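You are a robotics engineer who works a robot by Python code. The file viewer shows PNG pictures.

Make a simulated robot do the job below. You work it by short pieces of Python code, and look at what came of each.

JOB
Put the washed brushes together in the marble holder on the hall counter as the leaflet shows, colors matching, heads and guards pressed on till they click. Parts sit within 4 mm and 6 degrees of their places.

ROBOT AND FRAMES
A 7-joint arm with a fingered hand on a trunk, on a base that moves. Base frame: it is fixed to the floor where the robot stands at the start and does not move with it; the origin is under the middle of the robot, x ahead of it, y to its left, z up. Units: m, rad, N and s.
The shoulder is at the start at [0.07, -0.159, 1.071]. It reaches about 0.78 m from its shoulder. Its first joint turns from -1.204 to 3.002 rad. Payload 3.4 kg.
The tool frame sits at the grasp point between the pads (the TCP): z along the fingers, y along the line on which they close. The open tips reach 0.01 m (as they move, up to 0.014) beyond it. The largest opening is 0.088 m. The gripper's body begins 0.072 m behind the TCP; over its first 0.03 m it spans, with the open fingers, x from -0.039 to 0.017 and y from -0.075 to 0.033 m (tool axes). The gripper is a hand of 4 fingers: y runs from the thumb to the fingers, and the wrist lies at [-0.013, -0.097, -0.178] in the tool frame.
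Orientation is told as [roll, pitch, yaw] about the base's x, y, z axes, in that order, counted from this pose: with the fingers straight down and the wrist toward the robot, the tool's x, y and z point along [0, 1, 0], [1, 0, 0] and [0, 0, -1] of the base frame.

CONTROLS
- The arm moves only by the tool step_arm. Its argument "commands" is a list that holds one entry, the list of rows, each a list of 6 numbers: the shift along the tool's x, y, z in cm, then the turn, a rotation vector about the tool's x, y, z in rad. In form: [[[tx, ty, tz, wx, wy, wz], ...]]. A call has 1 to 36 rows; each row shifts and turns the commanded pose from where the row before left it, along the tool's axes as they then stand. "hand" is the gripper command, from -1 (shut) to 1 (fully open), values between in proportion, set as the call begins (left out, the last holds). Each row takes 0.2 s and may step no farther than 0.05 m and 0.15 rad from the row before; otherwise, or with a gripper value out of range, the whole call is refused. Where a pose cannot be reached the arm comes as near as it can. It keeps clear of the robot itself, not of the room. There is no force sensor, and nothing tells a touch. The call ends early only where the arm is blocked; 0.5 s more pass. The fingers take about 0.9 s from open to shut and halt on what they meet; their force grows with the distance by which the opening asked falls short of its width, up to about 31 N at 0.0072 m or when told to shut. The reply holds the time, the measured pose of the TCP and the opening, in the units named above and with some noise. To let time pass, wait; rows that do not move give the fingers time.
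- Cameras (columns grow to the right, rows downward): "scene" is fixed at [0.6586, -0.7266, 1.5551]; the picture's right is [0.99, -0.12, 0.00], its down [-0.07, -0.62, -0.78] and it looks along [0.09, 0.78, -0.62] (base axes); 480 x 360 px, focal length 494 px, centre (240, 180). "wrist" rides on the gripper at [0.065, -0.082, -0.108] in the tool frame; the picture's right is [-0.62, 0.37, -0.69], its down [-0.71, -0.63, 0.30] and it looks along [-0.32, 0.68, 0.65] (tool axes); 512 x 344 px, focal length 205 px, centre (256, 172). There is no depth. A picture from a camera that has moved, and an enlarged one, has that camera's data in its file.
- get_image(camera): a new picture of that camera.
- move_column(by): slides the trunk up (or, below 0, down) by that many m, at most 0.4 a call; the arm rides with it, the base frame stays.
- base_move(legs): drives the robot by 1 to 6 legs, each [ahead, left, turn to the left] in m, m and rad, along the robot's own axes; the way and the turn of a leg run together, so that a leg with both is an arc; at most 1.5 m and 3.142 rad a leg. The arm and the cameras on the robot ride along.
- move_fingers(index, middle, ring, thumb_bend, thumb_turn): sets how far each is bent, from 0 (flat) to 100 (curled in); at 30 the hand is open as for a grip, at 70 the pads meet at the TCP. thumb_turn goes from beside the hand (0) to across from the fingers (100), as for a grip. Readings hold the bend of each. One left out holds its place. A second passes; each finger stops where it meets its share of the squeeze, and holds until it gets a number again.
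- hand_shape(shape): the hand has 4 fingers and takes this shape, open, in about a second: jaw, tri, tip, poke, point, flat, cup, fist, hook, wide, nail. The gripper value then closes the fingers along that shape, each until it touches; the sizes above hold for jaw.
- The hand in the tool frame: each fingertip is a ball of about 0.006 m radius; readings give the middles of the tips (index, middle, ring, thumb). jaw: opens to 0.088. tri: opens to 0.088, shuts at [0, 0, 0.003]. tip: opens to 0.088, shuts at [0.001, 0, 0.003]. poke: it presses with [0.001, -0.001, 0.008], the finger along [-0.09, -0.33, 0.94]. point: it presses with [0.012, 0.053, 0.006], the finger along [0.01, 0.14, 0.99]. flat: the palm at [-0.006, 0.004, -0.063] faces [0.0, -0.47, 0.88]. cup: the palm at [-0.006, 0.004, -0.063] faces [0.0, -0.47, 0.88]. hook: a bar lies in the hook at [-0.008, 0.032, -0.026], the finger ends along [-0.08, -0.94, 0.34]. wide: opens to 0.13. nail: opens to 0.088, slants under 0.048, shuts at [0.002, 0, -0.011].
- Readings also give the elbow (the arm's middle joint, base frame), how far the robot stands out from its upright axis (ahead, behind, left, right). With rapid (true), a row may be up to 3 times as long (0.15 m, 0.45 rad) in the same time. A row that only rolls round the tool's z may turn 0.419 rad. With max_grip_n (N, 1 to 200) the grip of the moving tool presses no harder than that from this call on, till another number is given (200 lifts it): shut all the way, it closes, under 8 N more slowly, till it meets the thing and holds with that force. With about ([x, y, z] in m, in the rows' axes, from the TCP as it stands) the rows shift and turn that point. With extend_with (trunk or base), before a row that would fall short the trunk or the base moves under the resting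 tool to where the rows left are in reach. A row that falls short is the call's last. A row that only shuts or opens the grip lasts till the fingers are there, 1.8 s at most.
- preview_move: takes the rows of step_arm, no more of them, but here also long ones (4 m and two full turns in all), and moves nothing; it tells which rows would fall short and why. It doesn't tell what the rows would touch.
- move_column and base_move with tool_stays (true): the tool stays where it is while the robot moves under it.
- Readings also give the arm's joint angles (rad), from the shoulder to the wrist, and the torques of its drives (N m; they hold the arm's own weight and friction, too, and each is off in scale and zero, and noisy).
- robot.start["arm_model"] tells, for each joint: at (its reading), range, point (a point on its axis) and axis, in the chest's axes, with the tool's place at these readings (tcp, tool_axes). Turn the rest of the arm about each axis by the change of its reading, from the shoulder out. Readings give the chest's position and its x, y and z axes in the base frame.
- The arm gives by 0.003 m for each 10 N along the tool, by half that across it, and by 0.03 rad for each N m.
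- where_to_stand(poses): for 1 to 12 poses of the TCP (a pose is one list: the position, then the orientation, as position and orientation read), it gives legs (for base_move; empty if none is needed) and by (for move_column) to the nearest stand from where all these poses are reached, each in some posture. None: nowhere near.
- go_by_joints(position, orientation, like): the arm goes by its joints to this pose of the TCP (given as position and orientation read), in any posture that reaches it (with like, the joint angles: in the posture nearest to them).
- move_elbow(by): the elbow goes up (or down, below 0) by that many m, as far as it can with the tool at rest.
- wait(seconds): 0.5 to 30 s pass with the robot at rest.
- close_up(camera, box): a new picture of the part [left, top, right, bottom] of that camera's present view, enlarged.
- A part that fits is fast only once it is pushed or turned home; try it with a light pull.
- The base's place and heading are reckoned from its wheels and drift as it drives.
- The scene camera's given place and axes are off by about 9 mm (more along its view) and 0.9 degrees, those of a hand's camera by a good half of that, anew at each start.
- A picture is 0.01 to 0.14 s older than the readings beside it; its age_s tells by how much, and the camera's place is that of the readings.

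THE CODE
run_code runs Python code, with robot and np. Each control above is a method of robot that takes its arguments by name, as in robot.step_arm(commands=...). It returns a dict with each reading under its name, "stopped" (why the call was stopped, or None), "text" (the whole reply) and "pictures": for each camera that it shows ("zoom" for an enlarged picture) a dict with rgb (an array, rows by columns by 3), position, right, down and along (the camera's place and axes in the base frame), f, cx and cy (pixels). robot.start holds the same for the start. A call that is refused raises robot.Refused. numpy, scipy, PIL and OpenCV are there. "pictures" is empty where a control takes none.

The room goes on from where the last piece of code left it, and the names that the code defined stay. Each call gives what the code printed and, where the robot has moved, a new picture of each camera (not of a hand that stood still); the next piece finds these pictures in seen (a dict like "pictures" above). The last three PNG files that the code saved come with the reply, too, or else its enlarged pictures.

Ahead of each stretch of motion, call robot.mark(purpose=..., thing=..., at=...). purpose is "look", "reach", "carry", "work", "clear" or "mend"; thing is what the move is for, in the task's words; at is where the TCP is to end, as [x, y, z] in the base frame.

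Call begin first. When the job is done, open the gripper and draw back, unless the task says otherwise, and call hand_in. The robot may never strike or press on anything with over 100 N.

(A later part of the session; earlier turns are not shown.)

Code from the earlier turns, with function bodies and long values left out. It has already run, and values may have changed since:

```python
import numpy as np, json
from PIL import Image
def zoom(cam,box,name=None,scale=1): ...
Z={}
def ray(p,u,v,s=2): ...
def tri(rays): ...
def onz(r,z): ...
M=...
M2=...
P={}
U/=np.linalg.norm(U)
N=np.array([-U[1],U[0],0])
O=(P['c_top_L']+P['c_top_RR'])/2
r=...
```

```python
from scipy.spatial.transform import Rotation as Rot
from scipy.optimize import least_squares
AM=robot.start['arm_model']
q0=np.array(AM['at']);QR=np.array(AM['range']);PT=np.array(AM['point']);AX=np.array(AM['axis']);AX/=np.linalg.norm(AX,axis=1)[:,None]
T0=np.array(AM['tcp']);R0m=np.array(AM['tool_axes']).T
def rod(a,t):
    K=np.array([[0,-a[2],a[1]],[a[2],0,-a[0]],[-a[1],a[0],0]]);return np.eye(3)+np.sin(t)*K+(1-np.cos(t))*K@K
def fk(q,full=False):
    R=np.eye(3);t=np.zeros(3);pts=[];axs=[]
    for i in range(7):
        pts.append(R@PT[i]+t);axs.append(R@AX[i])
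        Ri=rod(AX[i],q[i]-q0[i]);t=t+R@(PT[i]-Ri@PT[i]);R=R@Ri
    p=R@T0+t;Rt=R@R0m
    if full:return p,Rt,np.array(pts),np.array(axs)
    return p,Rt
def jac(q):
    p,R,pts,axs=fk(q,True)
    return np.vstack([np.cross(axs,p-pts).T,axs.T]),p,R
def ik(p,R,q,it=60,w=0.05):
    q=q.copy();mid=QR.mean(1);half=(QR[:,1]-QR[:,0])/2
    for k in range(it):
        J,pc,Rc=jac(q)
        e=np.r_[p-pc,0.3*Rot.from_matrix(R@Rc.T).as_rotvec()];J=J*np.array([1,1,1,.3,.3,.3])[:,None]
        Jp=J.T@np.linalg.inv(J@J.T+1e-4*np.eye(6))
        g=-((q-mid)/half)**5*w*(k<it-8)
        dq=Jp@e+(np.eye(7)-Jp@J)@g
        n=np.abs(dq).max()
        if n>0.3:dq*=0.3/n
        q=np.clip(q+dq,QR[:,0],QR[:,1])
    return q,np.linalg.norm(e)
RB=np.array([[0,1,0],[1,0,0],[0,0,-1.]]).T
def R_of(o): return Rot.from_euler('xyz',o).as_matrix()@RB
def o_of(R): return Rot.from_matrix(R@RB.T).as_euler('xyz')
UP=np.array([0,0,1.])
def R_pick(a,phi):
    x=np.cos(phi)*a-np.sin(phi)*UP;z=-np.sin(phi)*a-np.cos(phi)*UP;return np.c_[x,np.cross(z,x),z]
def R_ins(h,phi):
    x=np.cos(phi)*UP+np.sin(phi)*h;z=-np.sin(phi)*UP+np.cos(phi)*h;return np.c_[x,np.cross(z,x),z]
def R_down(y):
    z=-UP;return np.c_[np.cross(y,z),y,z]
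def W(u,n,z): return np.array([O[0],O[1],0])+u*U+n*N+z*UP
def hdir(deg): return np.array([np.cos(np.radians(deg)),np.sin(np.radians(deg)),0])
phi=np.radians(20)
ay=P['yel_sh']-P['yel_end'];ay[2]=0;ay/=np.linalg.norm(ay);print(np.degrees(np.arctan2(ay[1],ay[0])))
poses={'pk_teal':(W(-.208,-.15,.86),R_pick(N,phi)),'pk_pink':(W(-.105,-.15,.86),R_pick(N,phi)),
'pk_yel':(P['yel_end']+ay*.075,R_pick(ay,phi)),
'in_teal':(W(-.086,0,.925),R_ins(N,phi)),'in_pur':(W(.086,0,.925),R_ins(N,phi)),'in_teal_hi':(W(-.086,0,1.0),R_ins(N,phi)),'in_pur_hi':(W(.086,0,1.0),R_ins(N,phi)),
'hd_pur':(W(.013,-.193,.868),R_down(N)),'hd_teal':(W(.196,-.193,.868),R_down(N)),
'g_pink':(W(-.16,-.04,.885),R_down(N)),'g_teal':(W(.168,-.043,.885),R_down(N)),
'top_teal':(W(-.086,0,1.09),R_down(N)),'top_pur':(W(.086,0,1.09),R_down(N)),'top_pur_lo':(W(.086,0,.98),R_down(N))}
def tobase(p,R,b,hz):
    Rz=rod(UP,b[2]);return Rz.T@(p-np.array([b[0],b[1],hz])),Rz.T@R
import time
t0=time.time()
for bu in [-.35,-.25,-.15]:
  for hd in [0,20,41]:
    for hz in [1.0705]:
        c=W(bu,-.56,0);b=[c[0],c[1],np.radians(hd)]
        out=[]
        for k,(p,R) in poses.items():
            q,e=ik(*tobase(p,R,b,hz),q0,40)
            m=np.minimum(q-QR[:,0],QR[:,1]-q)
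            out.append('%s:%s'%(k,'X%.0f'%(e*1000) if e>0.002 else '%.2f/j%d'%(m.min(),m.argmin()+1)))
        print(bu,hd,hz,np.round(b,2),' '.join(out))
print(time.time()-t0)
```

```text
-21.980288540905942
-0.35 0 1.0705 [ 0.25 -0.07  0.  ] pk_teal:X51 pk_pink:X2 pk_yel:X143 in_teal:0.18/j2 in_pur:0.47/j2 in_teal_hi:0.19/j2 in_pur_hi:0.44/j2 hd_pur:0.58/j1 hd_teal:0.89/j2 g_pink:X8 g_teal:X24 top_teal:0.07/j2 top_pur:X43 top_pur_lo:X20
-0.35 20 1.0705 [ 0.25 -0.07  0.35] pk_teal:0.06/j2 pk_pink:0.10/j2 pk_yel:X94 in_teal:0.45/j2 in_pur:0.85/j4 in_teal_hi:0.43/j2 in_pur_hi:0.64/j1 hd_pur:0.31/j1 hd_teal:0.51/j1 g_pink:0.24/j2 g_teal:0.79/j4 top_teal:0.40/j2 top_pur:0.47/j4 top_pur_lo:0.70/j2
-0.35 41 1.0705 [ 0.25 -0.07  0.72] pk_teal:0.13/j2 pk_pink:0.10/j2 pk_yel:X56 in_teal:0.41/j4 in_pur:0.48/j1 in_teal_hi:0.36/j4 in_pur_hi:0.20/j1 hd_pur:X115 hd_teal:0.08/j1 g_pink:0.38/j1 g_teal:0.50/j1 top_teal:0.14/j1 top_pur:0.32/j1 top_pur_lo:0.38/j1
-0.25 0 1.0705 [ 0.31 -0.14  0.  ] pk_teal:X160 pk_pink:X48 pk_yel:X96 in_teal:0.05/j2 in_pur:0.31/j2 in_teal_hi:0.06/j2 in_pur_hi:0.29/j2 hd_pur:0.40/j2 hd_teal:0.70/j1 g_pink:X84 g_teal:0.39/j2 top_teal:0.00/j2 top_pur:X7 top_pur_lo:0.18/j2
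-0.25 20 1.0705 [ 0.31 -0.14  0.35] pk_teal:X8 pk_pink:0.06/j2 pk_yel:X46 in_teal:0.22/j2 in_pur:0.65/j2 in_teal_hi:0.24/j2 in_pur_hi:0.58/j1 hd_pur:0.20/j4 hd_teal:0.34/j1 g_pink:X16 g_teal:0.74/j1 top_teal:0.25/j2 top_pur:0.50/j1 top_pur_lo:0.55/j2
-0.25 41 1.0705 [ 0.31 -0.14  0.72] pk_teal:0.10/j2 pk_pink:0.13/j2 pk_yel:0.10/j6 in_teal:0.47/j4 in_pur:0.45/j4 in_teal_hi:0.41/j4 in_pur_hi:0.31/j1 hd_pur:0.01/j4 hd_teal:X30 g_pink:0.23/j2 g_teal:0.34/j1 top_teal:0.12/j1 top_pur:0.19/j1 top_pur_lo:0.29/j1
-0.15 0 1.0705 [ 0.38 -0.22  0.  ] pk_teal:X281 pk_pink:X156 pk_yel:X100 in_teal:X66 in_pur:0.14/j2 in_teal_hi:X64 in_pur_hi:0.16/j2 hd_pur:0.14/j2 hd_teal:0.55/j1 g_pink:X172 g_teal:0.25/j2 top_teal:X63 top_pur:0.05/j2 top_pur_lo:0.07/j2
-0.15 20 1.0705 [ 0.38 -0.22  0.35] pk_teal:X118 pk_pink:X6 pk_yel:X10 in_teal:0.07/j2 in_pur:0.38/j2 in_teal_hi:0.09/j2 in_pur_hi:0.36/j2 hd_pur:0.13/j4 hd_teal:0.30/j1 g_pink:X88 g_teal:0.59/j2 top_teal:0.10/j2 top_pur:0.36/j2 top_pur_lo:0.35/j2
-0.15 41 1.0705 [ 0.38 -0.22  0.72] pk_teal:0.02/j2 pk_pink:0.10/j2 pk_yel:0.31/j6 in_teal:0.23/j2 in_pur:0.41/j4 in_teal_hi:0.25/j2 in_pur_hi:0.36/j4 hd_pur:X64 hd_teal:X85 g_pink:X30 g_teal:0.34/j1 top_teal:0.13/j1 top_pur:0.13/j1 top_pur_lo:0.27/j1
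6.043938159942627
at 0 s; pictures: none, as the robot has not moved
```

```python
def brod(a,t):
    K=np.array([[0,-a[2],a[1]],[a[2],0,-a[0]],[-a[1],a[0],0]]);return np.eye(3)+np.sin(t)[:,None,None]*K+(1-np.cos(t))[:,None,None]*(K@K)
def bfk(q):
    n=len(q);R=np.tile(np.eye(3),(n,1,1));t=np.zeros((n,3));pts=[];axs=[]
    for i in range(7):
        pts.append(R@PT[i]+t);axs.append(R@AX[i])
        Ri=brod(AX[i],q[:,i]-q0[i]);t=t+np.einsum('nij,nj->ni',R,PT[i]-Ri@PT[i]);R=R@Ri
    return R@T0+t,R@R0m,np.stack(pts,1),np.stack(axs,1)
def bik(p,R,q=None,it=50):
    n=len(p);q=np.tile(q0,(n,1)) if q is None else q.copy();mid=QR.mean(1);half=(QR[:,1]-QR[:,0])/2
    for k in range(it):
        pc,Rc,pts,axs=bfk(q)
        J=np.concatenate([np.cross(axs,pc[:,None]-pts),0.3*axs],2).transpose(0,2,1)
        e=np.c_[p-pc,0.3*Rot.from_matrix(R@Rc.transpose(0,2,1)).as_rotvec()]
        Jp=J.transpose(0,2,1)@np.linalg.inv(J@J.transpose(0,2,1)+1e-4*np.eye(6))
        lo=q-QR[:,0];hi=QR[:,1]-q
        g=(np.exp(-lo/0.15)-np.exp(-hi/0.15))*0.3*(k<it-6)
        dq=np.einsum('nij,nj->ni',Jp,e)+np.einsum('nij,nj->ni',np.eye(7)-Jp@J,g)
        m=np.abs(dq).max(1,keepdims=True);dq*=np.minimum(1,0.3/np.maximum(m,1e-9))
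        q=np.clip(q+dq,QR[:,0],QR[:,1])
    return q,np.linalg.norm(e,axis=1),pts
S0=robot.start['pictures']['scene']
for px in [(230,228),(400,336),(700,520),(880,650)]:
    X=onz(ray(Z['s_all'],*px),0.841);print('edge',(X-O)@U,(X-O)@N)
for px in [(430,641),(315,700)]:
    X=onz(ray(Z['s_all'],*px),0.0);print('floor',(X-O)@U,(X-O)@N)
for px in [(512,28),(848,205)]:
    X=onz(ray(Z['s_all'],*px),0.841);print('leaflet',(X-O)@U,(X-O)@N)
X=onz(ray(Z['s_holderL'],166,126),0.845+0.058);print('gpink',X,(X-O)@U,(X-O)@N);X=onz(ray(Z['s_holderL'],163,331),0.845);print('gpink',X,(X-O)@U,(X-O)@N)
poses['pk_yel']=(P['yel_end']+ay*.075,R_pick(ay,0));poses['in_yel']=(W(-.029,0,.935),R_ins(hdir(30),0))
stands=[(bu,bn,hd,hz) for bu in np.arange(-.4,-.09,.05) for bn in [-.62,-.59,-.56] for hd in [10,20,30,41,50] for hz in [.95,1.0,1.07,1.14,1.2]]
res={}
t0=time.time()
for k,(p,R) in poses.items():
    pp=[];RR=[]
    for bu,bn,hd,hz in stands:
        c=W(bu,bn,0);a,b=tobase(p,R,[c[0],c[1],np.radians(hd)],hz);pp.append(a);RR.append(b)
    q,e,pts=bik(np.array(pp),np.array(RR))
    m=np.minimum(q-QR[:,0],QR[:,1]-q);m[:,3]=np.minimum(m[:,3],q[:,3]-0.5)
    res[k]=np.where(e>0.002,-e,m.min(1))
A=np.array(list(res.values()))
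print(list(res))
for i in np.argsort(-A.min(0))[:12]: print(np.round(stands[i],2),np.round(A[:,i],2))
print('no yel')
B=np.array([v for k,v in res.items() if k!='pk_yel'])
for i in np.argsort(-B.min(0))[:8]: print(np.round(stands[i],2),np.round(A[:,i],2))
print(time.time()-t0)
```

```text
edge -0.45452151051589434 -0.2649628177703417
edge -0.24609184605974763 -0.25417501289799577
edge 0.03903550069552967 -0.23510280828125235
edge 0.18434463985645236 -0.23731919819049016
floor -0.5352385990830903 -0.09552996158596694
floor -0.5766709881903284 -0.25014113068227156
leaflet -0.5205500016759393 0.11726069086617581
leaflet -0.08966743673615118 0.10649548206497628
gpink [0.7734 0.1344 0.903 ] -0.15674419379459353 -0.03124658977916878
gpink [0.7732 0.1342 0.845 ] -0.15678996896687378 -0.03150148734636597
['pk_teal', 'pk_pink', 'pk_yel', 'in_teal', 'in_pur', 'in_teal_hi', 'in_pur_hi', 'hd_pur', 'hd_teal', 'g_pink', 'g_teal', 'top_teal', 'top_pur', 'top_pur_lo', 'in_yel']
[-0.2  -0.59 41.    1.2 ] [0.23 0.36 0.22 0.44 0.64 0.45 0.63 0.21 0.33 0.32 0.85 0.33 0.41 0.65
 0.29]
[-0.15 -0.62 50.    1.2 ] [0.21 0.35 0.28 0.45 0.62 0.46 0.65 0.21 0.38 0.24 0.77 0.33 0.39 0.62
 0.32]
[-0.25 -0.59 50.    1.2 ] [0.36 0.39 0.19 0.52 0.68 0.56 0.58 0.23 0.32 0.47 0.67 0.31 0.29 0.5
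 0.27]
[-0.3  -0.56 41.    1.14] [0.38 0.42 0.23 0.54 0.63 0.42 0.51 0.18 0.35 0.45 0.6  0.2  0.29 0.44
 0.27]
[-0.3  -0.56 50.    1.2 ] [0.39 0.38 0.2  0.45 0.71 0.41 0.47 0.25 0.48 0.52 0.51 0.2  0.23 0.37
 0.18]
[-0.3  -0.59 50.    1.07] [0.43 0.43 0.21 0.44 0.37 0.37 0.3  0.17 0.46 0.39 0.31 0.17 0.27 0.29
 0.31]
[-0.25 -0.56 30.    1.14] [0.22 0.36 0.22 0.44 0.69 0.46 0.57 0.16 0.27 0.19 0.78 0.31 0.41 0.59
 0.28]
[-0.3  -0.59 50.    1.  ] [0.44 0.39 0.22 0.39 0.3  0.15 0.26 0.18 0.45 0.21 0.28 0.17 0.29 0.27
 0.38]
[-0.2  -0.59 50.    1.2 ] [0.32 0.39 0.42 0.51 0.59 0.53 0.53 0.15 0.49 0.36 0.65 0.32 0.28 0.51
 0.31]
[-0.25 -0.56 50.    1.2 ] [0.37 0.39 0.47 0.46 0.61 0.44 0.46 0.15 0.31 0.5  0.47 0.22 0.2  0.39
 0.28]
[-0.25 -0.62 50.    1.07] [0.38 0.42 0.17 0.6  0.57 0.47 0.32 0.13 0.4  0.36 0.38 0.25 0.31 0.37
 0.38]
[-0.3  -0.56 50.    1.14] [0.41 0.41 0.39 0.44 0.56 0.31 0.36 0.15 0.48 0.44 0.29 0.13 0.24 0.26
 0.22]
no yel
[-0.35 -0.56 30.    1.2 ] [ 0.34  0.39 -0.04  0.59  0.94  0.63  0.8   0.47  0.78  0.44  0.35  0.44
  0.63  0.65  0.33]
[-0.3  -0.62 41.    1.2 ] [ 0.33  0.37 -0.05  0.65  0.91  0.65  0.86  0.47  0.4   0.43  0.39  0.49
  0.59  0.61  0.38]
[-0.35 -0.56 30.    1.14] [ 0.36  0.41 -0.03  0.63  0.83  0.54  0.72  0.35  0.37  0.42  0.47  0.35
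  0.53  0.66  0.33]
[-0.3  -0.62 50.    1.2 ] [ 0.37  0.36 -0.03  0.61  0.88  0.65  0.77  0.42  0.4   0.61  0.49  0.39
  0.43  0.66  0.32]
[-0.3  -0.62 50.    1.14] [ 0.4   0.39 -0.02  0.64  0.8   0.56  0.47  0.29  0.41  0.57  0.6   0.3
  0.38  0.51  0.32]
[-0.35 -0.59 50.    1.2 ] [ 0.39  0.34 -0.04  0.56  0.92  0.53  0.64  0.44  0.48  0.66  0.37  0.28
  0.35  0.56  0.31]
[-0.35 -0.59 41.    1.2 ] [ 0.38  0.37 -0.05  0.61  0.96  0.62  0.82  0.43  0.37  0.62  0.28  0.4
  0.55  0.61  0.35]
[-0.3  -0.56 30.    1.2 ] [ 0.29  0.37 -0.02  0.53  0.81  0.53  0.72  0.36  0.58  0.33  0.64  0.41
  0.55  0.78  0.28]
11.094698429107666
at 0 s; pictures: none, as the robot has not moved
```

```python
import cv2
from scipy.ndimage import map_coordinates, gaussian_filter
SIZE={'scene':(480,360),'wrist':(512,344)}
CAL={'scene':np.zeros(6),'wrist':np.zeros(6)}
def campose(p,cal):
    Rn=np.c_[p['right'],p['down'],p['along']];u,s,vt=np.linalg.svd(Rn);Rn=u@vt
    return np.array(p['position'])+Rn@cal[:3],Rn@Rot.from_rotvec(cal[3:]).as_matrix()
def cp(p): return campose(p,CAL[p['cam']]+p.get('dcal',0))
def proj(p,X):
    o,R=cp(p);c=(np.atleast_2d(X)-o)@R
    uv=np.c_[p['cx']+p['f']*c[:,0]/c[:,2],p['cy']+p['f']*c[:,1]/c[:,2]]
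    return uv[0] if np.ndim(X)==1 else uv
def rays(p,uv):
    o,R=cp(p);uv=np.atleast_2d(uv);d=np.c_[(uv[:,0]-p['cx'])/p['f'],(uv[:,1]-p['cy'])/p['f'],np.ones(len(uv))]@R.T
    return o,d/np.linalg.norm(d,axis=1)[:,None]
def ray1(p,u,v,s=2):
    o,d=rays(p,[u/s,v/s]);return o,d[0]
def full(cam):
    p=robot.get_image(camera=cam)['pictures'][cam];p['cam']=cam;return p
def zoom(cam,box,name=None,scale=2):
    p=robot.close_up(camera=cam,box=[float(x) for x in box])['pictures']['zoom'];p['cam']=cam
    if name: save(p,name,scale)
    return p
def save(p,name,scale=2,pts=None,lines=None):
    im=cv2.resize(p['rgb'],None,fx=scale,fy=scale,interpolation=cv2.INTER_CUBIC)
    if pts is not None:
        for x in np.atleast_2d(pts): cv2.circle(im,(int(round(x[0]*scale-.5)),int(round(x[1]*scale-.5))),1,(0,255,0),-1)
    if lines is not None:
        for L in lines: cv2.polylines(im,[np.round(np.array(L)*scale-.5).astype(np.int32)],False,(255,0,0),1,cv2.LINE_AA)
    Image.fromarray(im).save(name)
def zoom_at(F,X,half,name=None,scale=2):
    "close-up of full view F round the point X, about half metres to each side"
    cam=F['cam'];Wd,H=SIZE[cam];c=proj(F,X);o,R=cp(F);d=(X-o)@R[:,2]
    if d<0.02 or not(3<c[0]<Wd-3 and 3<c[1]<H-3): return None
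    k=np.linalg.norm(X-o)/d
    h=min(H,max(H/6,2*half*F['f']/d*k));w=h*Wd/H
    l=np.clip(c[0]-w/2,0,Wd-w);t=np.clip(c[1]-h/2,0,H-h)
    return zoom(cam,[l,t,l+w,t+h],name,scale)
def samp(img,uv):
    return np.stack([map_coordinates(img[...,c],[uv[...,1]-.5,uv[...,0]-.5],order=1,mode='nearest') for c in range(3)],-1)
def fitcirc(xy,c,r,sc):
    s=least_squares(lambda v:np.linalg.norm(xy-v[:2],axis=1)-v[2],[c[0],c[1],r],loss='cauchy',f_scale=sc,x_scale=1e-3)
    return s.x,s.fun
def hue_of(rgb):
    return cv2.cvtColor(np.ascontiguousarray(rgb),cv2.COLOR_RGB2HSV).astype(float)
HUE={'teal':(80,100),'yel':(17,30),'pink':(158,175),'pur':(125,145)}
def cmask(rgb,col,smin=90,vmin=40):
    h=hue_of(rgb);return (h[...,0]>=HUE[col][0])&(h[...,0]<=HUE[col][1])&(h[...,1]>smin)&(h[...,2]>vmin)
def disc(p,X,r,col,ring=False,search=0.012):
    "centre of a level coloured disc near X; gives point on plane z=X[2], radius, inlier share, edge pixels"
    img=gaussian_filter(p['rgb'].astype(float),(0.7,0.7,0))
    g=np.arange(-search-r,search+r,0.0004);gx,gy=np.meshgrid(g,g)
    uv=proj(p,X+np.c_[gx.ravel(),gy.ravel(),0*gx.ravel()]).reshape(len(g),len(g),2)
    rect=samp(img,uv).astype(np.uint8);m=cmask(rect,col).astype(np.float32)*hue_of(rect)[...,2].astype(np.float32)/255
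    kk=np.arange(-1.3*r,1.3*r+1e-6,0.0004);kr=np.hypot(*np.meshgrid(kk,kk));K=np.where(kr<r,1.,np.where(kr<1.3*r,-1.,0)).astype(np.float32)
    sc=cv2.filter2D(m,-1,K,borderType=cv2.BORDER_CONSTANT);i=np.unravel_index(sc.argmax(),sc.shape)
    if sc.max()<0.08*(K>0).sum(): return None
    c=X+np.array([gx[i],gy[i],0])
    for it in range(2):
        th=np.linspace(0,2*np.pi,72,endpoint=False);e=np.c_[np.cos(th),np.sin(th),0*th];rr=np.linspace(.6*r,1.45*r,90)
        uv=proj(p,(c+e[:,None]*rr[None,:,None]).reshape(-1,3)).reshape(72,90,2);pr=samp(img,uv)
        ref=np.median(pr[:,:12].reshape(-1,3),0);D=np.linalg.norm(pr-ref,axis=2);pts=[]
        pxs=np.linalg.norm(uv[:,-1]-uv[:,0],axis=1)/89
        for j in range(72):
            if D[j,0]>25 or uv[j,-1].min()<1 or uv[j,-1,0]>img.shape[1]-1 or uv[j,-1,1]>img.shape[0]-1: continue
            k=np.argmax(D[j]>25)
            if k==0: continue
            top=D[j,k:k+int(2.5/pxs[j])+2].max();k=np.argmax(D[j]>top/2)
            if k==0: continue
            t=(top/2-D[j,k-1])/(D[j,k]-D[j,k-1]);pts.append(c+e[j]*(rr[k-1]+t*(rr[1]-rr[0])))
        if len(pts)<30:return None
        pts=np.array(pts);v,f=fitcirc(pts[:,:2],c,r,0.0001);c=np.array([v[0],v[1],X[2]]);r=v[2]
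    return c,r,(np.abs(f)<0.00025).sum()/72,proj(p,pts)
LM={'dot_teal':P['dot_teal'],'dot_yel':P['dot_yel'],'dot_pink':P['dot_pink'],'dot_pur':P['dot_pur'],'g_teal':P['g_teal'],'g_pur':P['g_pur'],'g_yel':P['g_yel'],'g_pink':np.array([.7733,.1343,.903])}
LR={'dot_teal':.0055,'dot_yel':.0055,'dot_pink':.0055,'dot_pur':.0055,'g_teal':.017,'g_pur':.0143,'g_yel':.0112,'g_pink':.0197}
OBS=[];VIEWS={}
def observe(cam,vid,names=None,dcal=None,search=0.012,show=True):
    F=full(cam)
    if dcal is not None:F['dcal']=dcal
    VIEWS[vid]=F;tiles=[]
    for k in (names or list(LM)):
        p=zoom_at(F,LM[k],LR[k]*1.5+search)
        if p is None: continue
        if dcal is not None:p['dcal']=dcal
        d=disc(p,LM[k],LR[k],k.split('_')[1],search=search)
        if d is None or d[2]<0.5: print(vid,k,'not found',None if d is None else round(d[2],2));continue
        uv=proj(p,d[0]);OBS.append((vid,k,np.array([(uv[0]-p['cx'])/p['f'],(uv[1]-p['cy'])/p['f']])))
        print(vid,k,'off mm',np.round((d[0]-LM[k])[:2]*1000,2),'r %.2f in %.2f'%(d[1]*1000,d[2]))
        im=p['rgb'].copy()
        for x in d[3]: cv2.circle(im,(int(x[0]),int(x[1])),1,(0,255,0),-1)
        tiles.append(cv2.resize(im,(360,256)))
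    if show and tiles:
        while len(tiles)%3:tiles.append(tiles[0]*0)
        Image.fromarray(np.vstack([np.hstack(tiles[i:i+3]) for i in range(0,len(tiles),3)])).save('obs_%s.png'%cam)
observe('scene','S');observe('wrist','w0')
```

```text
S dot_teal off mm [0.26 0.63] r 5.45 in 1.00
S dot_yel off mm [0.4  0.73] r 5.34 in 1.00
S dot_pink off mm [0.22 0.57] r 5.50 in 1.00
S dot_pur off mm [0.45 0.72] r 5.50 in 1.00
S g_teal off mm [0.41 0.62] r 16.16 in 1.00
S g_pur off mm [0.64 0.79] r 13.69 in 1.00
S g_yel off mm [0.8  0.64] r 11.11 in 1.00
S g_pink off mm [ 0.18 -0.29] r 19.27 in 1.00
w0 dot_teal off mm [-0.59 -0.65] r 5.50 in 1.00
w0 dot_yel off mm [-0.68 -0.52] r 5.32 in 1.00
w0 dot_pink off mm [-1.   -0.65] r 5.51 in 1.00
w0 dot_pur off mm [-1.03 -0.4 ] r 5.49 in 1.00
w0 g_teal off mm [-0.6  -0.88] r 16.21 in 1.00
w0 g_pur off mm [-1.02 -0.82] r 13.81 in 1.00
w0 g_yel off mm [-1.82 -0.8 ] r 11.15 in 1.00
at 0 s; pictures: obs_scene.png, obs_wrist.png
```

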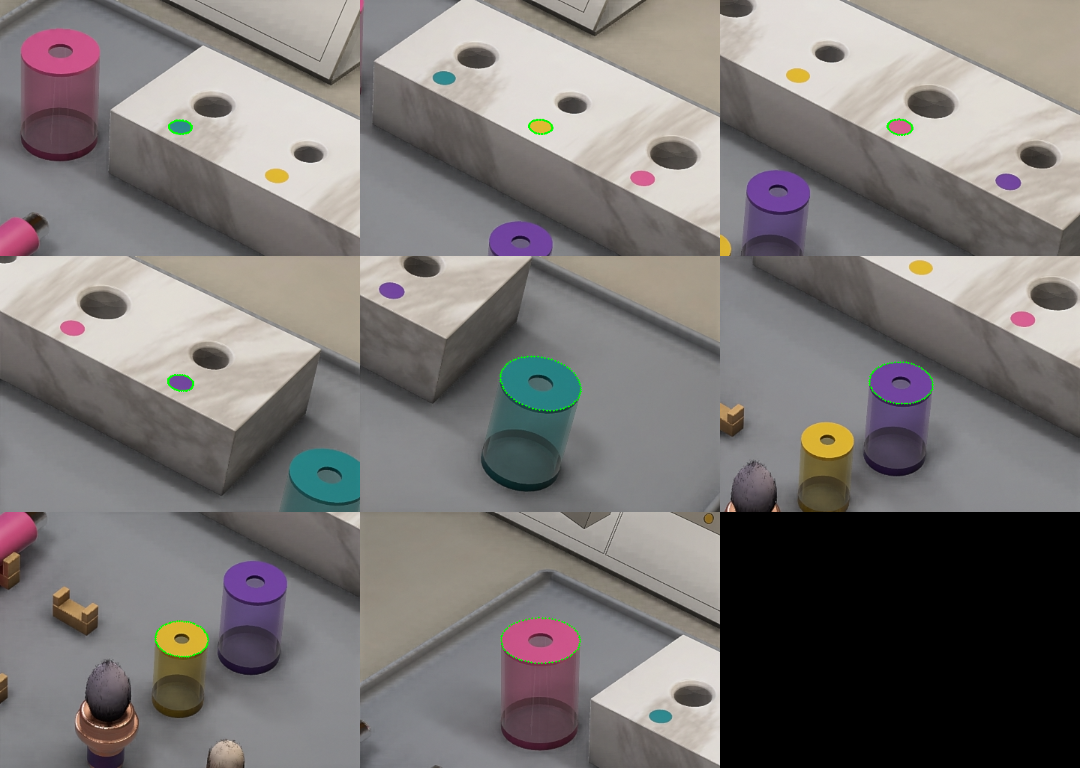

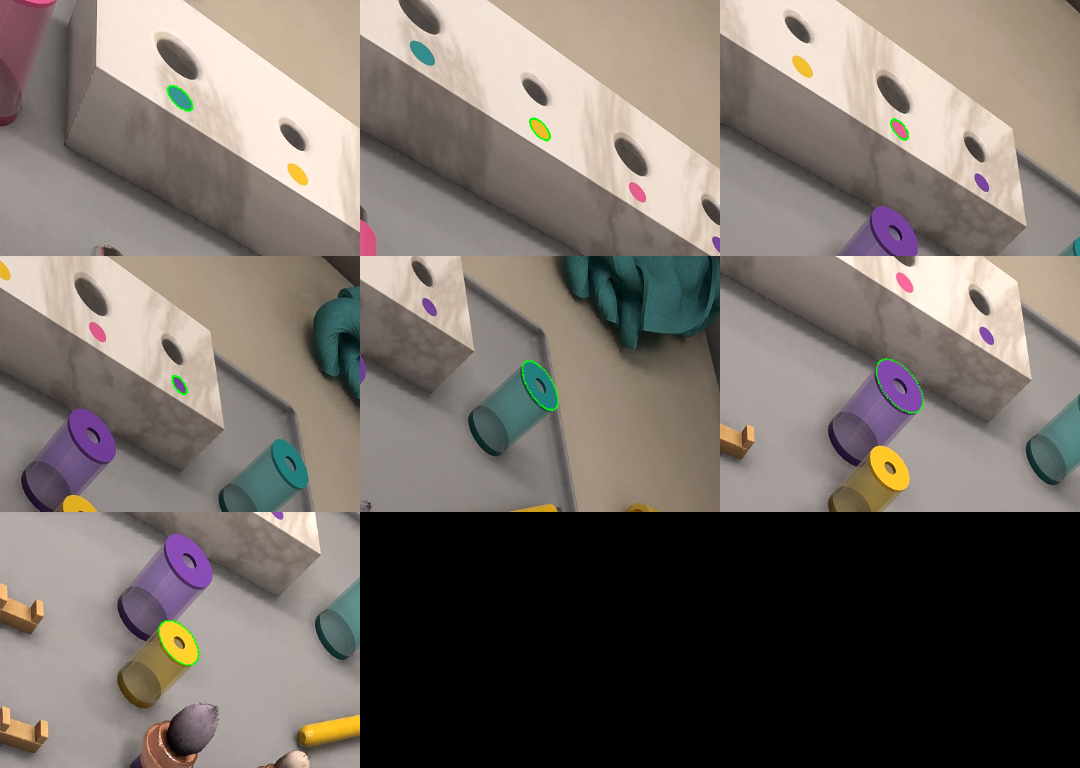

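```python
FS=VIEWS['S'];ST={}
for k,X in {'teal':(P['h_teal_end']+P['teal_sh'])/2+N*.005,'pur':(P['h_pur_end']+P['pur_sh'])/2+N*.005,'pink':(P['h_pink_end']+P['pink_sh'])/2+N*.005,'yel':(P['yel_end']+P['yel_sh'])/2+ay*.005}.items(): ST['h_'+k]=zoom_at(FS,X,.04)
for c in ['pur','yel','pink','teal']:
    ST['hd_'+c]=zoom_at(FS,P['hd_%s_col'%c]+UP*.01,.04);ST['g_'+c]=zoom_at(FS,LM['g_'+c]-UP*.02,.04);ST['hole_'+c]=zoom_at(FS,LM['dot_'+c]+N*.025,.04)
FW=VIEWS['w0']
for k,X in {'teal':(P['h_teal_end']+P['teal_sh'])/2,'pur':(P['h_pur_end']+P['pur_sh'])/2,'pink':(P['h_pink_end']+P['pink_sh'])/2,'yel':(P['yel_end']+P['yel_sh'])/2}.items(): ST['w0_h_'+k]=zoom_at(FW,X,.06)
def rows_to(p,R,targets):
    rows=[]
    for p2,R2 in targets:
        rows.append(list(R.T@(p2-p)*100)+list(Rot.from_matrix(R.T@R2).as_rotvec()));p,R=p2,R2
    return [[float(x) for x in r] for r in rows]
c=W(-.25,-.585,0);stand=[c[0],c[1],np.radians(43)];HZ=1.19
def emu(p,R):
    a,b=tobase(p,R,stand,HZ);return a+np.array(robot.start['chest position']),b
ps=np.array(robot.start['position']);Rs=R_of(robot.start['orientation'])
def upz(k,d): return (poses[k][0]+UP*d,poses[k][1])
for seq in [[upz('pk_teal',.1),upz('pk_teal',0),upz('pk_teal',.1),upz('in_teal',.08),upz('in_teal',0),upz('pk_pink',.1),upz('pk_pink',0),upz('pk_pink',.1),upz('in_pur',.08),upz('in_pur',0)],
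 [upz('in_pur',.1),upz('pk_yel',.15),upz('pk_yel',0),upz('pk_yel',.2),upz('in_yel',.08),upz('in_yel',0),upz('hd_pur',.15),upz('hd_pur',0)],
 [upz('hd_pur',0),upz('top_pur',0),upz('top_pur_lo',0),upz('hd_teal',0),upz('top_teal',0),upz('g_pink',0),upz('top_pur',0),upz('g_teal',0)]]:
    r=robot.preview_move(commands=[rows_to(ps,Rs,[emu(*x) for x in seq])]);print(r['text']);print({k:v for k,v in r.items() if k!='text'})
print(robot.where_to_stand(poses=[[float(v) for v in list(p)+list(o_of(R))] for k,(p,R) in poses.items() if k not in('in_teal_hi','in_pur_hi','top_pur_lo')])['text'])
Image.fromarray(np.vstack([np.hstack([cv2.resize(ST['hd_'+c]['rgb'][:,120:360],None,fx=2,fy=2,interpolation=cv2.INTER_CUBIC) for c in ['pur','yel','pink','teal']])])).save('a.png')
```

```text
would fall short: row 4, 5, 6, 9, 10 (row 4: the arm would meet the robot's body; short by 0.104 m and 0.82 rad; another posture of the arm reaches the last pose; with extend_with the robot looks for a place from which the rows are in reach)
fingertips at the last pose, as now bent (base frame): [[0.578, -0.402, 0.81], [0.574, -0.403, 0.796], [0.567, -0.403, 0.784], [0.579, -0.303, 0.805]]
{'stopped': None, 'would fall short': "row 4, 5, 6, 9, 10 (row 4: the arm would meet the robot's body; short by 0.104 m and 0.82 rad; another posture of the arm reaches the last pose; with extend_with the robot looks for a place from which the rows are in reach)", 'fingertips at the last pose, as now bent (base frame)': [[0.578, -0.402, 0.81], [0.574, -0.403, 0.796], [0.567, -0.403, 0.784], [0.579, -0.303, 0.805]], 'pictures': {}}
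every row is in reach
fingertips at the last pose, as now bent (base frame): [[0.434, -0.271, 0.746], [0.435, -0.285, 0.745], [0.434, -0.299, 0.748], [0.335, -0.273, 0.747]]
{'stopped': None, 'every row is in reach': '', 'fingertips at the last pose, as now bent (base frame)': [[0.434, -0.271, 0.746], [0.435, -0.285, 0.745], [0.434, -0.299, 0.748], [0.335, -0.273, 0.747]], 'pictures': {}}
every row is in reach
fingertips at the last pose, as now bent (base frame): [[0.58, -0.43, 0.764], [0.58, -0.444, 0.763], [0.58, -0.458, 0.766], [0.481, -0.432, 0.765]]
{'stopped': None, 'every row is in reach': '', 'fingertips at the last pose, as now bent (base frame)': [[0.58, -0.43, 0.764], [0.58, -0.444, 0.763], [0.58, -0.458, 0.766], [0.481, -0.432, 0.765]], 'pictures': {}}
legs: [[0.375, 0.0, 0.0], [0.0, 0.0, 0.262]]
by: 0.1
at 0 s; pictures: scene, wrist, a.png
```

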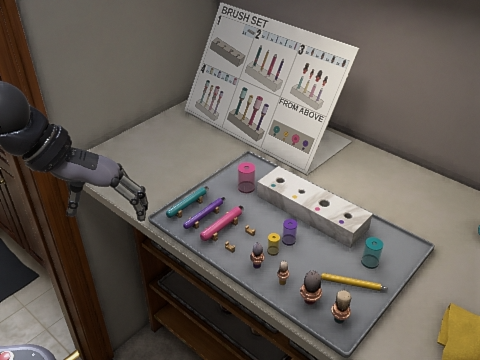

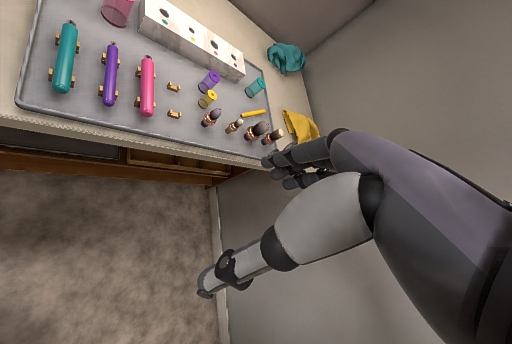

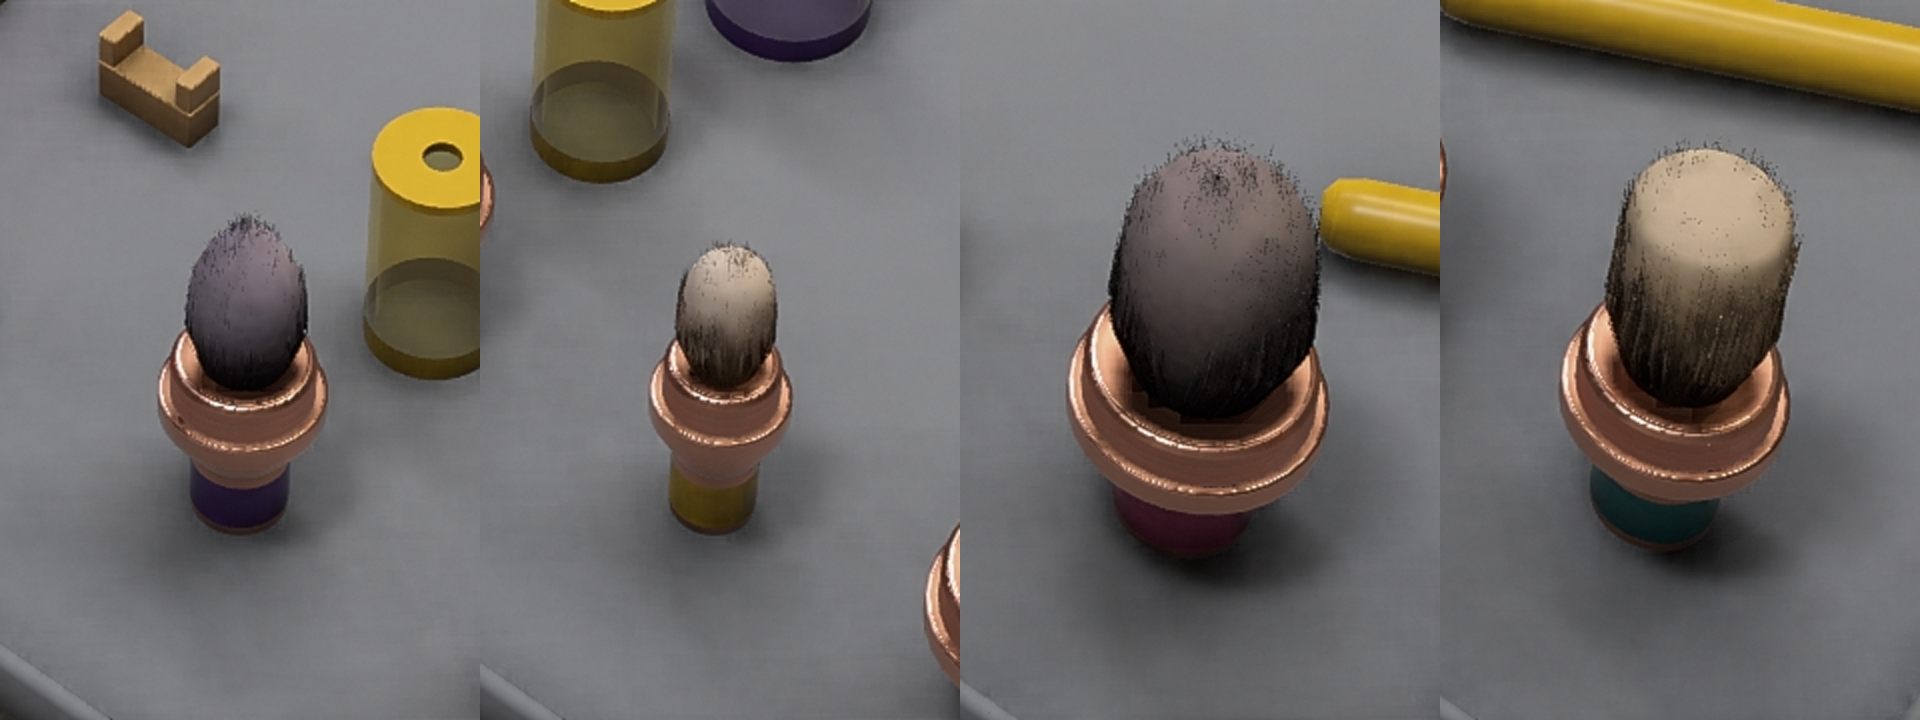

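```python
def seq_for(hdeg=41.3,ph=20):
    ph=np.radians(ph);h=hdir(hdeg)
    return [(W(-.208,-.156,.95),R_pick(N,ph)),(W(-.208,-.156,.86),R_pick(N,ph)),(W(-.208,-.156,.93),R_pick(N,ph)),(W(-.086,0,.98),R_ins(h,ph)),(W(-.086,0,.92),R_ins(h,ph)),(W(-.086,0,.99),R_ins(h,ph)),
    (W(-.156,-.156,.95),R_pick(N,ph)),(W(-.156,-.156,.86),R_pick(N,ph)),(W(-.156,-.156,.95),R_pick(N,ph)),(W(.086,0,1.0),R_ins(h,ph)),(W(.086,0,.92),R_ins(h,ph)),(W(.086,0,1.0),R_ins(h,ph)),
    upz('pk_yel',.15),upz('pk_yel',0),upz('pk_yel',.15),upz('in_yel',.07),upz('in_yel',0)]
t0=time.time()
for bu,bn,hd,hz in [(-.25,-.585,43,1.19),(-.25,-.56,30,1.14),(-.3,-.53,25,1.17),(-.3,-.59,50,1.07),(-.2,-.62,41,1.14),(-.25,-.62,50,1.07),(-.3,-.56,41,1.14),(-.3,-.56,41,1.07),(-.25,-.56,30,1.07)]:
    c=W(bu,bn,0);stand=[c[0],c[1],np.radians(hd)];HZ=hz
    r=robot.preview_move(commands=[rows_to(ps,Rs,[emu(*x) for x in seq_for()])]);print((bu,bn,hd,hz),r['text'].split('\n')[0])
print(time.time()-t0)
c=W(-.25,-.585,0);stand=[c[0],c[1],np.radians(43)];HZ=1.19
q=q0
for p,R in seq_for():
    q,e,pts=bik(*[x[None] for x in tobase(p,R,stand,HZ)],q=np.atleast_2d(q));print(np.round(q[0],2),np.round(e,3),np.round(pts[0,3],2),np.round(pts[0,5],2))
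```

```text
(-0.25, -0.585, 43, 1.19) would fall short: row 4, 5, 6, 7, 10, 11, 12, 13, 16, 17 (row 4: the arm would meet the robot's body; short by 0.113 m and 0.873 rad; another posture of the arm reaches the last pose; with extend_with the robot looks for a place from which the rows are in reach)
(-0.25, -0.56, 30, 1.14) would fall short: row 4, 5, 6, 7, 10, 11, 12, 13, 16, 17 (row 4: the arm would meet the robot's body; short by 0.106 m and 0.82 rad; another posture of the arm reaches the last pose; with extend_with the robot looks for a place from which the rows are in reach)
(-0.3, -0.53, 25, 1.17) would fall short: row 4, 5, 6, 7, 10, 11, 12, 13, 16, 17 (row 4: joint 5, 7 at its end (1 is at the shoulder); short by 0.037 m and 0.297 rad; another posture of the arm reaches the last pose; with extend_with the robot looks for a place from which the rows are in reach)
(-0.3, -0.59, 50, 1.07) would fall short: row 4, 5, 6, 10, 11, 12, 16, 17 (row 4: joint 5, 7 at its end (1 is at the shoulder); short by 0.009 m and 0.07 rad; another posture of the arm reaches the last pose; with extend_with the robot looks for a place from which the rows are in reach)
(-0.2, -0.62, 41, 1.14) would fall short: row 4, 5, 6, 7, 10, 11, 12, 13, 16, 17 (row 4: the arm would meet the robot's body; short by 0.093 m and 0.716 rad; another posture of the arm reaches the last pose; with extend_with the robot looks for a place from which the rows are in reach)
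(-0.25, -0.62, 50, 1.07) would fall short: row 4, 5, 6, 7, 10, 11, 12, 13, 16, 17 (row 4: the arm would meet the robot's body; short by 0.072 m and 0.576 rad; another posture of the arm reaches the last pose; with extend_with the robot looks for a place from which the rows are in reach)
(-0.3, -0.56, 41, 1.14) would fall short: row 4, 5, 6, 7, 10, 11, 12, 13, 16, 17 (row 4: the arm would meet the robot's body; short by 0.104 m and 0.803 rad; another posture of the arm reaches the last pose; with extend_with the robot looks for a place from which the rows are in reach)
(-0.3, -0.56, 41, 1.07) would fall short: row 4, 5, 6, 7, 10, 11, 12, 13, 16, 17 (row 4: the arm would meet the robot's body; short by 0.08 m and 0.628 rad; another posture of the arm reaches the last pose; with extend_with the robot looks for a place from which the rows are in reach)
(-0.25, -0.56, 30, 1.07) would fall short: row 4, 5, 6, 7, 10, 11, 12, 13, 16, 17 (row 4: the arm would meet the robot's body; short by 0.083 m and 0.646 rad; another posture of the arm reaches the last pose; with extend_with the robot looks for a place from which the rows are in reach)
13.193005800247192
[ 2.08 -0.05  0.61  1.48 -0.86 -1.53  2.45] [0.] [ 0.32 -0.13  0.12] [ 0.48  0.04 -0.07]
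[ 1.79 -0.03  0.66  1.35 -1.06 -1.5   2.54] [0.] [ 0.35 -0.13  0.04] [ 0.48  0.04 -0.16]
[ 1.98 -0.    0.68  1.46 -0.96 -1.56  2.5 ] [0.] [ 0.33 -0.14  0.09] [ 0.48  0.04 -0.09]
[ 1.24  0.78  1.45  1.93 -2.86 -1.78  3.  ] [0.142] [ 0.27 -0.34 -0.07] [ 0.4  -0.08 -0.15]
[ 1.13  0.75  1.41  1.84 -2.86 -1.72  3.  ] [0.185] [ 0.27 -0.33 -0.1 ] [ 0.39 -0.08 -0.21]
[ 1.26  0.79  1.45  1.94 -2.86 -1.79  3.  ] [0.134] [ 0.28 -0.34 -0.07] [ 0.4  -0.08 -0.15]
[ 2.04  0.19  0.69  1.6  -1.07 -1.59  2.49] [0.] [ 0.33 -0.19  0.11] [ 0.48 -0.01 -0.07]
[ 1.84  0.09  0.6   1.47 -1.11 -1.44  2.51] [0.] [ 0.35 -0.17  0.05] [ 0.48 -0.01 -0.16]
[ 2.1   0.11  0.59  1.6  -0.97 -1.5   2.44] [0.] [ 0.32 -0.17  0.12] [ 0.48 -0.01 -0.07]
[ 1.    1.25  1.78  1.96 -2.86 -1.36  3.  ] [0.121] [ 0.17 -0.41 -0.06] [ 0.4  -0.25 -0.14]
[ 0.67  1.14  1.96  1.86 -2.86 -1.3   3.  ] [0.188] [ 0.17 -0.4  -0.1 ] [ 0.39 -0.24 -0.21]
[ 0.91  1.24  1.88  1.96 -2.86 -1.37  3.  ] [0.125] [ 0.17 -0.41 -0.07] [ 0.4  -0.24 -0.14]
[ 2.01  0.74  0.48  0.91 -1.14 -1.77  2.58] [0.] [ 0.28 -0.34  0.07] [ 0.55 -0.4  -0.01]
[ 1.56  0.6   0.44  0.62 -0.94 -1.52  2.53] [0.] [ 0.31 -0.31 -0.03] [ 0.55 -0.4  -0.16]
[ 2.07  0.57  0.08  0.91 -0.79 -1.63  2.48] [0.] [ 0.29 -0.31  0.09] [ 0.55 -0.4  -0.01]
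[ 1.25  0.87  1.33  1.98 -2.86 -1.92  3.  ] [0.283] [ 0.26 -0.35 -0.07] [ 0.38 -0.11 -0.18]
[ 1.1   0.83  1.33  1.89 -2.86 -1.86  3.  ] [0.331] [ 0.25 -0.35 -0.1 ] [ 0.37 -0.11 -0.23]
at 0 s; pictures: scene, wrist
```

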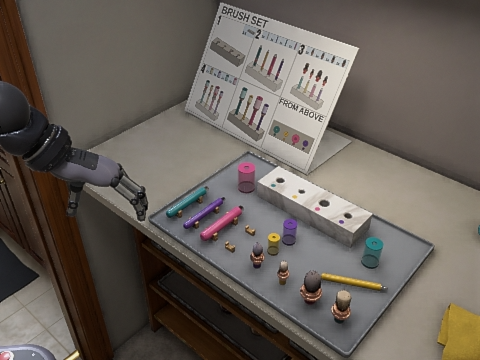

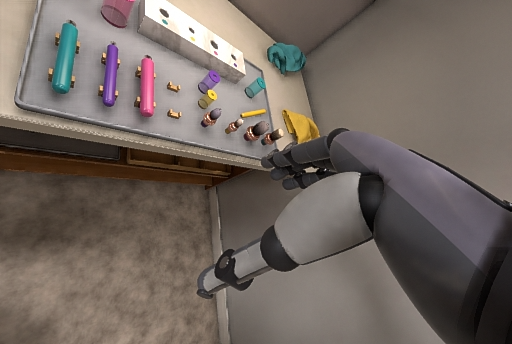

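```python
from scipy.spatial.transform import Slerp
def interp(a,b,n):
    rv=Rot.from_matrix(a[1].T@b[1]).as_rotvec()
    return [(a[0]+(b[0]-a[0])*t,a[1]@Rot.from_rotvec(rv*t).as_matrix()) for t in np.arange(1,n+1)/n]
qB=np.array([2.05,0,.6,1.5,2.2,1.5,-.7])
stands=[(bu,bn,hd,hz) for bu in [-.35,-.3,-.25,-.2] for bn in [-.62,-.585,-.55] for hd in [20,30,41,50] for hz in [1.07,1.13,1.19]]
def allbase(p,R):
    o=[tobase(p,R,[*W(bu,bn,0)[:2],np.radians(hd)],hz) for bu,bn,hd,hz in stands];return np.array([x[0] for x in o]),np.array([x[1] for x in o])
def marg(q,e):
    m=np.minimum(q-QR[:,0],QR[:,1]-q);m[:,3]=np.minimum(m[:,3],q[:,3]-0.5);return np.where(e>0.003,-e,m.min(1))
sq=seq_for();q,e,_=bik(*allbase(*sq[0]),q=np.tile(qB,(len(stands),1)));MM=[marg(q,e)];QQ=[q]
for a,b in zip(sq[:-1],sq[1:]):
    n=max(1,int(np.linalg.norm(Rot.from_matrix(a[1].T@b[1]).as_rotvec())/0.3));mm=[]
    for x in interp(a,b,n):
        q,e,_=bik(*allbase(*x),q=q,it=14);mm.append(marg(q,e))
    MM.append(np.min(mm,0));QQ.append(q)
for k in ['hd_pur','hd_teal','g_pink','g_teal','top_teal','top_pur']:
    q,e,_=bik(*allbase(*poses[k]));MM.append(marg(q,e));QQ.append(q)
MM=np.array(MM);QQ=np.array(QQ)
np.set_printoptions(linewidth=200)
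o=np.argsort(-MM.min(0))
for i in o[:10]: print(stands[i],np.round(MM[:,i],2))
print(np.round(QQ[:,o[0]],2))
_,_,pts,_=bfk(QQ[:,o[0]]);print(np.round(pts[:,3],2))
```

```text
(-0.25, -0.585, 50, 1.19) [0.47 0.49 0.49 0.49 0.5  0.54 0.46 0.61 0.52 0.38 0.72 0.54 0.4  0.28 0.39 0.36 0.4  0.19 0.35 0.47 0.58 0.27 0.26]
(-0.2, -0.585, 41, 1.19) [0.29 0.24 0.29 0.37 0.38 0.45 0.33 0.38 0.34 0.49 0.69 0.59 0.32 0.31 0.33 0.27 0.29 0.18 0.28 0.32 0.8  0.34 0.38]
(-0.3, -0.55, 41, 1.19) [0.51 0.45 0.52 0.4  0.52 0.47 0.38 0.56 0.55 0.35 0.72 0.55 0.39 0.17 0.39 0.39 0.4  0.24 0.36 0.5  0.78 0.25 0.3 ]
(-0.25, -0.55, 30, 1.19) [0.26 0.21 0.27 0.35 0.38 0.46 0.34 0.33 0.35 0.47 0.7  0.6  0.3  0.17 0.31 0.26 0.28 0.21 0.43 0.34 0.91 0.34 0.44]
(-0.3, -0.55, 50, 1.19) [0.58 0.59 0.6  0.3  0.54 0.37 0.27 0.66 0.57 0.26 0.66 0.48 0.37 0.34 0.47 0.4  0.44 0.21 0.48 0.46 0.37 0.16 0.21]
(-0.3, -0.585, 50, 1.13) [0.45 0.59 0.49 0.37 0.53 0.42 0.35 0.68 0.51 0.23 0.65 0.35 0.25 0.15 0.25 0.35 0.43 0.2  0.46 0.53 0.39 0.19 0.26]
(-0.3, -0.55, 41, 1.13) [0.43 0.47 0.46 0.33 0.49 0.38 0.31 0.59 0.47 0.31 0.58 0.44 0.28 0.35 0.29 0.36 0.41 0.14 0.39 0.45 0.51 0.16 0.25]
(-0.2, -0.62, 50, 1.19) [0.35 0.35 0.36 0.43 0.43 0.49 0.38 0.5  0.39 0.54 0.77 0.64 0.32 0.12 0.31 0.31 0.35 0.23 0.4  0.29 0.74 0.39 0.37]
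(-0.2, -0.585, 50, 1.19) [0.39 0.39 0.41 0.42 0.43 0.49 0.42 0.54 0.43 0.39 0.67 0.5  0.4  0.49 0.39 0.31 0.35 0.12 0.5  0.36 0.58 0.29 0.25]
(-0.25, -0.55, 30, 1.13) [0.25 0.22 0.27 0.35 0.39 0.47 0.3  0.34 0.31 0.42 0.64 0.52 0.22 0.35 0.24 0.27 0.29 0.12 0.18 0.19 0.71 0.26 0.36]
[[ 2.09  0.14  0.61  1.6   2.22  1.53 -0.61]
 [ 1.85  0.08  0.56  1.47  2.13  1.42 -0.57]
 [ 2.03  0.14  0.61  1.58  2.18  1.51 -0.59]
 [ 2.11  0.09  0.15  1.95  0.88  1.32  1.11]
 [ 1.9   0.1   0.16  1.81  0.83  1.37  1.16]
 [ 2.13  0.14  0.18  1.97  0.86  1.35  1.07]
 [ 2.14  0.27  0.54  1.71  2.13  1.49 -0.64]
 [ 1.9   0.2   0.5   1.58  2.06  1.36 -0.6 ]
 [ 2.14  0.27  0.54  1.71  2.14  1.49 -0.64]
 [ 2.3   0.67 -0.09  1.97  0.33  1.21  0.95]
 [ 1.96  0.68  0.04  1.8   0.27  1.28  1.05]
 [ 2.3   0.69 -0.08  1.97  0.32  1.22  0.93]
 [ 2.21  0.74  0.01  1.03  2.26  1.61 -0.62]
 [ 1.68  0.73  0.2   0.78  2.33  1.41 -0.61]
 [ 2.2   0.76  0.04  1.03  2.23  1.62 -0.61]
 [ 1.98 -0.04 -0.02  1.83  1.03  1.46  1.45]
 [ 1.74 -0.    0.01  1.63  1.    1.52  1.47]
 [ 2.48  0.71 -0.49  2.32 -0.4   0.64 -0.33]
 [ 2.61  0.92 -0.87  1.8   1.65 -0.49 -2.6 ]
 [ 2.2   0.07  0.01  1.9   0.29  0.35 -0.22]
 [ 2.38  1.1  -0.15  1.42 -0.29 -0.15 -0.7 ]
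 [ 2.69  0.12 -0.19  1.78  0.11 -0.25 -0.18]
 [ 2.71  0.49 -0.4   1.54  0.15 -0.42 -0.62]]
[[ 0.32 -0.18  0.12]
 [ 0.35 -0.17  0.06]
 [ 0.33 -0.18  0.1 ]
 [ 0.32 -0.18  0.12]
 [ 0.34 -0.18  0.06]
 [ 0.32 -0.19  0.12]
 [ 0.31 -0.22  0.13]
 [ 0.34 -0.2   0.07]
 [ 0.31 -0.22  0.13]
 [ 0.25 -0.33  0.12]
 [ 0.28 -0.33  0.06]
 [ 0.25 -0.34  0.12]
 [ 0.25 -0.35  0.1 ]
 [ 0.28 -0.34 -0.  ]
 [ 0.25 -0.35  0.1 ]
 [ 0.34 -0.15  0.09]
 [ 0.35 -0.16  0.02]
 [ 0.21 -0.35  0.15]
 [ 0.16 -0.39  0.12]
 [ 0.31 -0.18  0.14]
 [ 0.17 -0.41  0.07]
 [ 0.22 -0.2   0.24]
 [ 0.19 -0.3   0.21]]
at 0 s; pictures: none, as the robot has not moved
```

```python
c=W(-.24,-.575,0);th=np.radians(43)
V=np.array([[np.sin(th)/th,-(1-np.cos(th))/th],[(1-np.cos(th))/th,np.sin(th)/th]]);v=np.linalg.solve(V,c[:2]);print(c,v)
robot.mark(purpose='reach',thing='the brush handles on the hall counter',at=[0.806,0.072,1.186])
r=robot.move_column(by=0.12);print(r['text'])
r=robot.base_move(legs=[[float(v[0]),float(v[1]),float(th)]]);print(r['text'])
LAST=r
```

```text
[ 0.31  -0.162  0.   ] [ 0.2345 -0.2707]
t: 1.9
position: [0.5236, -0.1666, 1.1854]
orientation: [0.003, 0.0, 0.001]
finger_gap: 0.0877
shape: jaw
bend: [30.0, 30.0, 30.0, 30.0, 97.0]
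fingertips: [[0.0051, 0.0491, 0.0017], [-0.0081, 0.0494, 0.0033], [-0.0231, 0.0508, -0.0002], [0.0001, -0.0492, 0.0009]]
joint angles: [2.955, -0.009, -0.07, 1.822, 0.124, -0.492, -0.148]
joint torques: [6.93, -0.34, 0.35, -4.74, 0.12, 0.51, -0.04]
elbow: [0.1507, -0.1567, 1.4614]
trunk travel left (down, up): [-0.814, 0.026]
robot x, y, heading: [0.0006, -0.002, 0.002]
stands out: [0.587, 0.225, 0.222, 0.222]
chest position: [-0.0007, -0.0012, 1.1906]
chest axes: [[1.0, 0.0, -0.0004], [0.0, 1.0, 0.0008], [0.0004, -0.0008, 1.0]]
t: 4.7
position: [0.8075, 0.0611, 1.1852]
orientation: [0.002, -0.001, 0.737]
finger_gap: 0.0877
shape: jaw
bend: [30.0, 30.0, 30.0, 30.0, 97.0]
fingertips: [[0.0051, 0.0491, 0.0017], [-0.0081, 0.0494, 0.0033], [-0.0231, 0.0508, -0.0002], [0.0001, -0.0492, 0.0009]]
joint angles: [2.957, -0.009, -0.07, 1.822, 0.124, -0.494, -0.148]
joint torques: [7.03, -0.05, 0.32, -4.9, 0.09, 0.4, -0.03]
elbow: [0.5237, -0.1846, 1.4589]
trunk travel left (down, up): [-0.814, 0.026]
robot x, y, heading: [0.3077, -0.1662, 0.736]
stands out: [0.588, 0.25, 0.246, 0.254]
chest position: [0.3088, -0.1681, 1.1915]
chest axes: [[0.7396, 0.6731, -0.0009], [-0.673, 0.7396, 0.0014], [0.0016, -0.0005, 1.0]]
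at 5 s; pictures: scene, wrist
```

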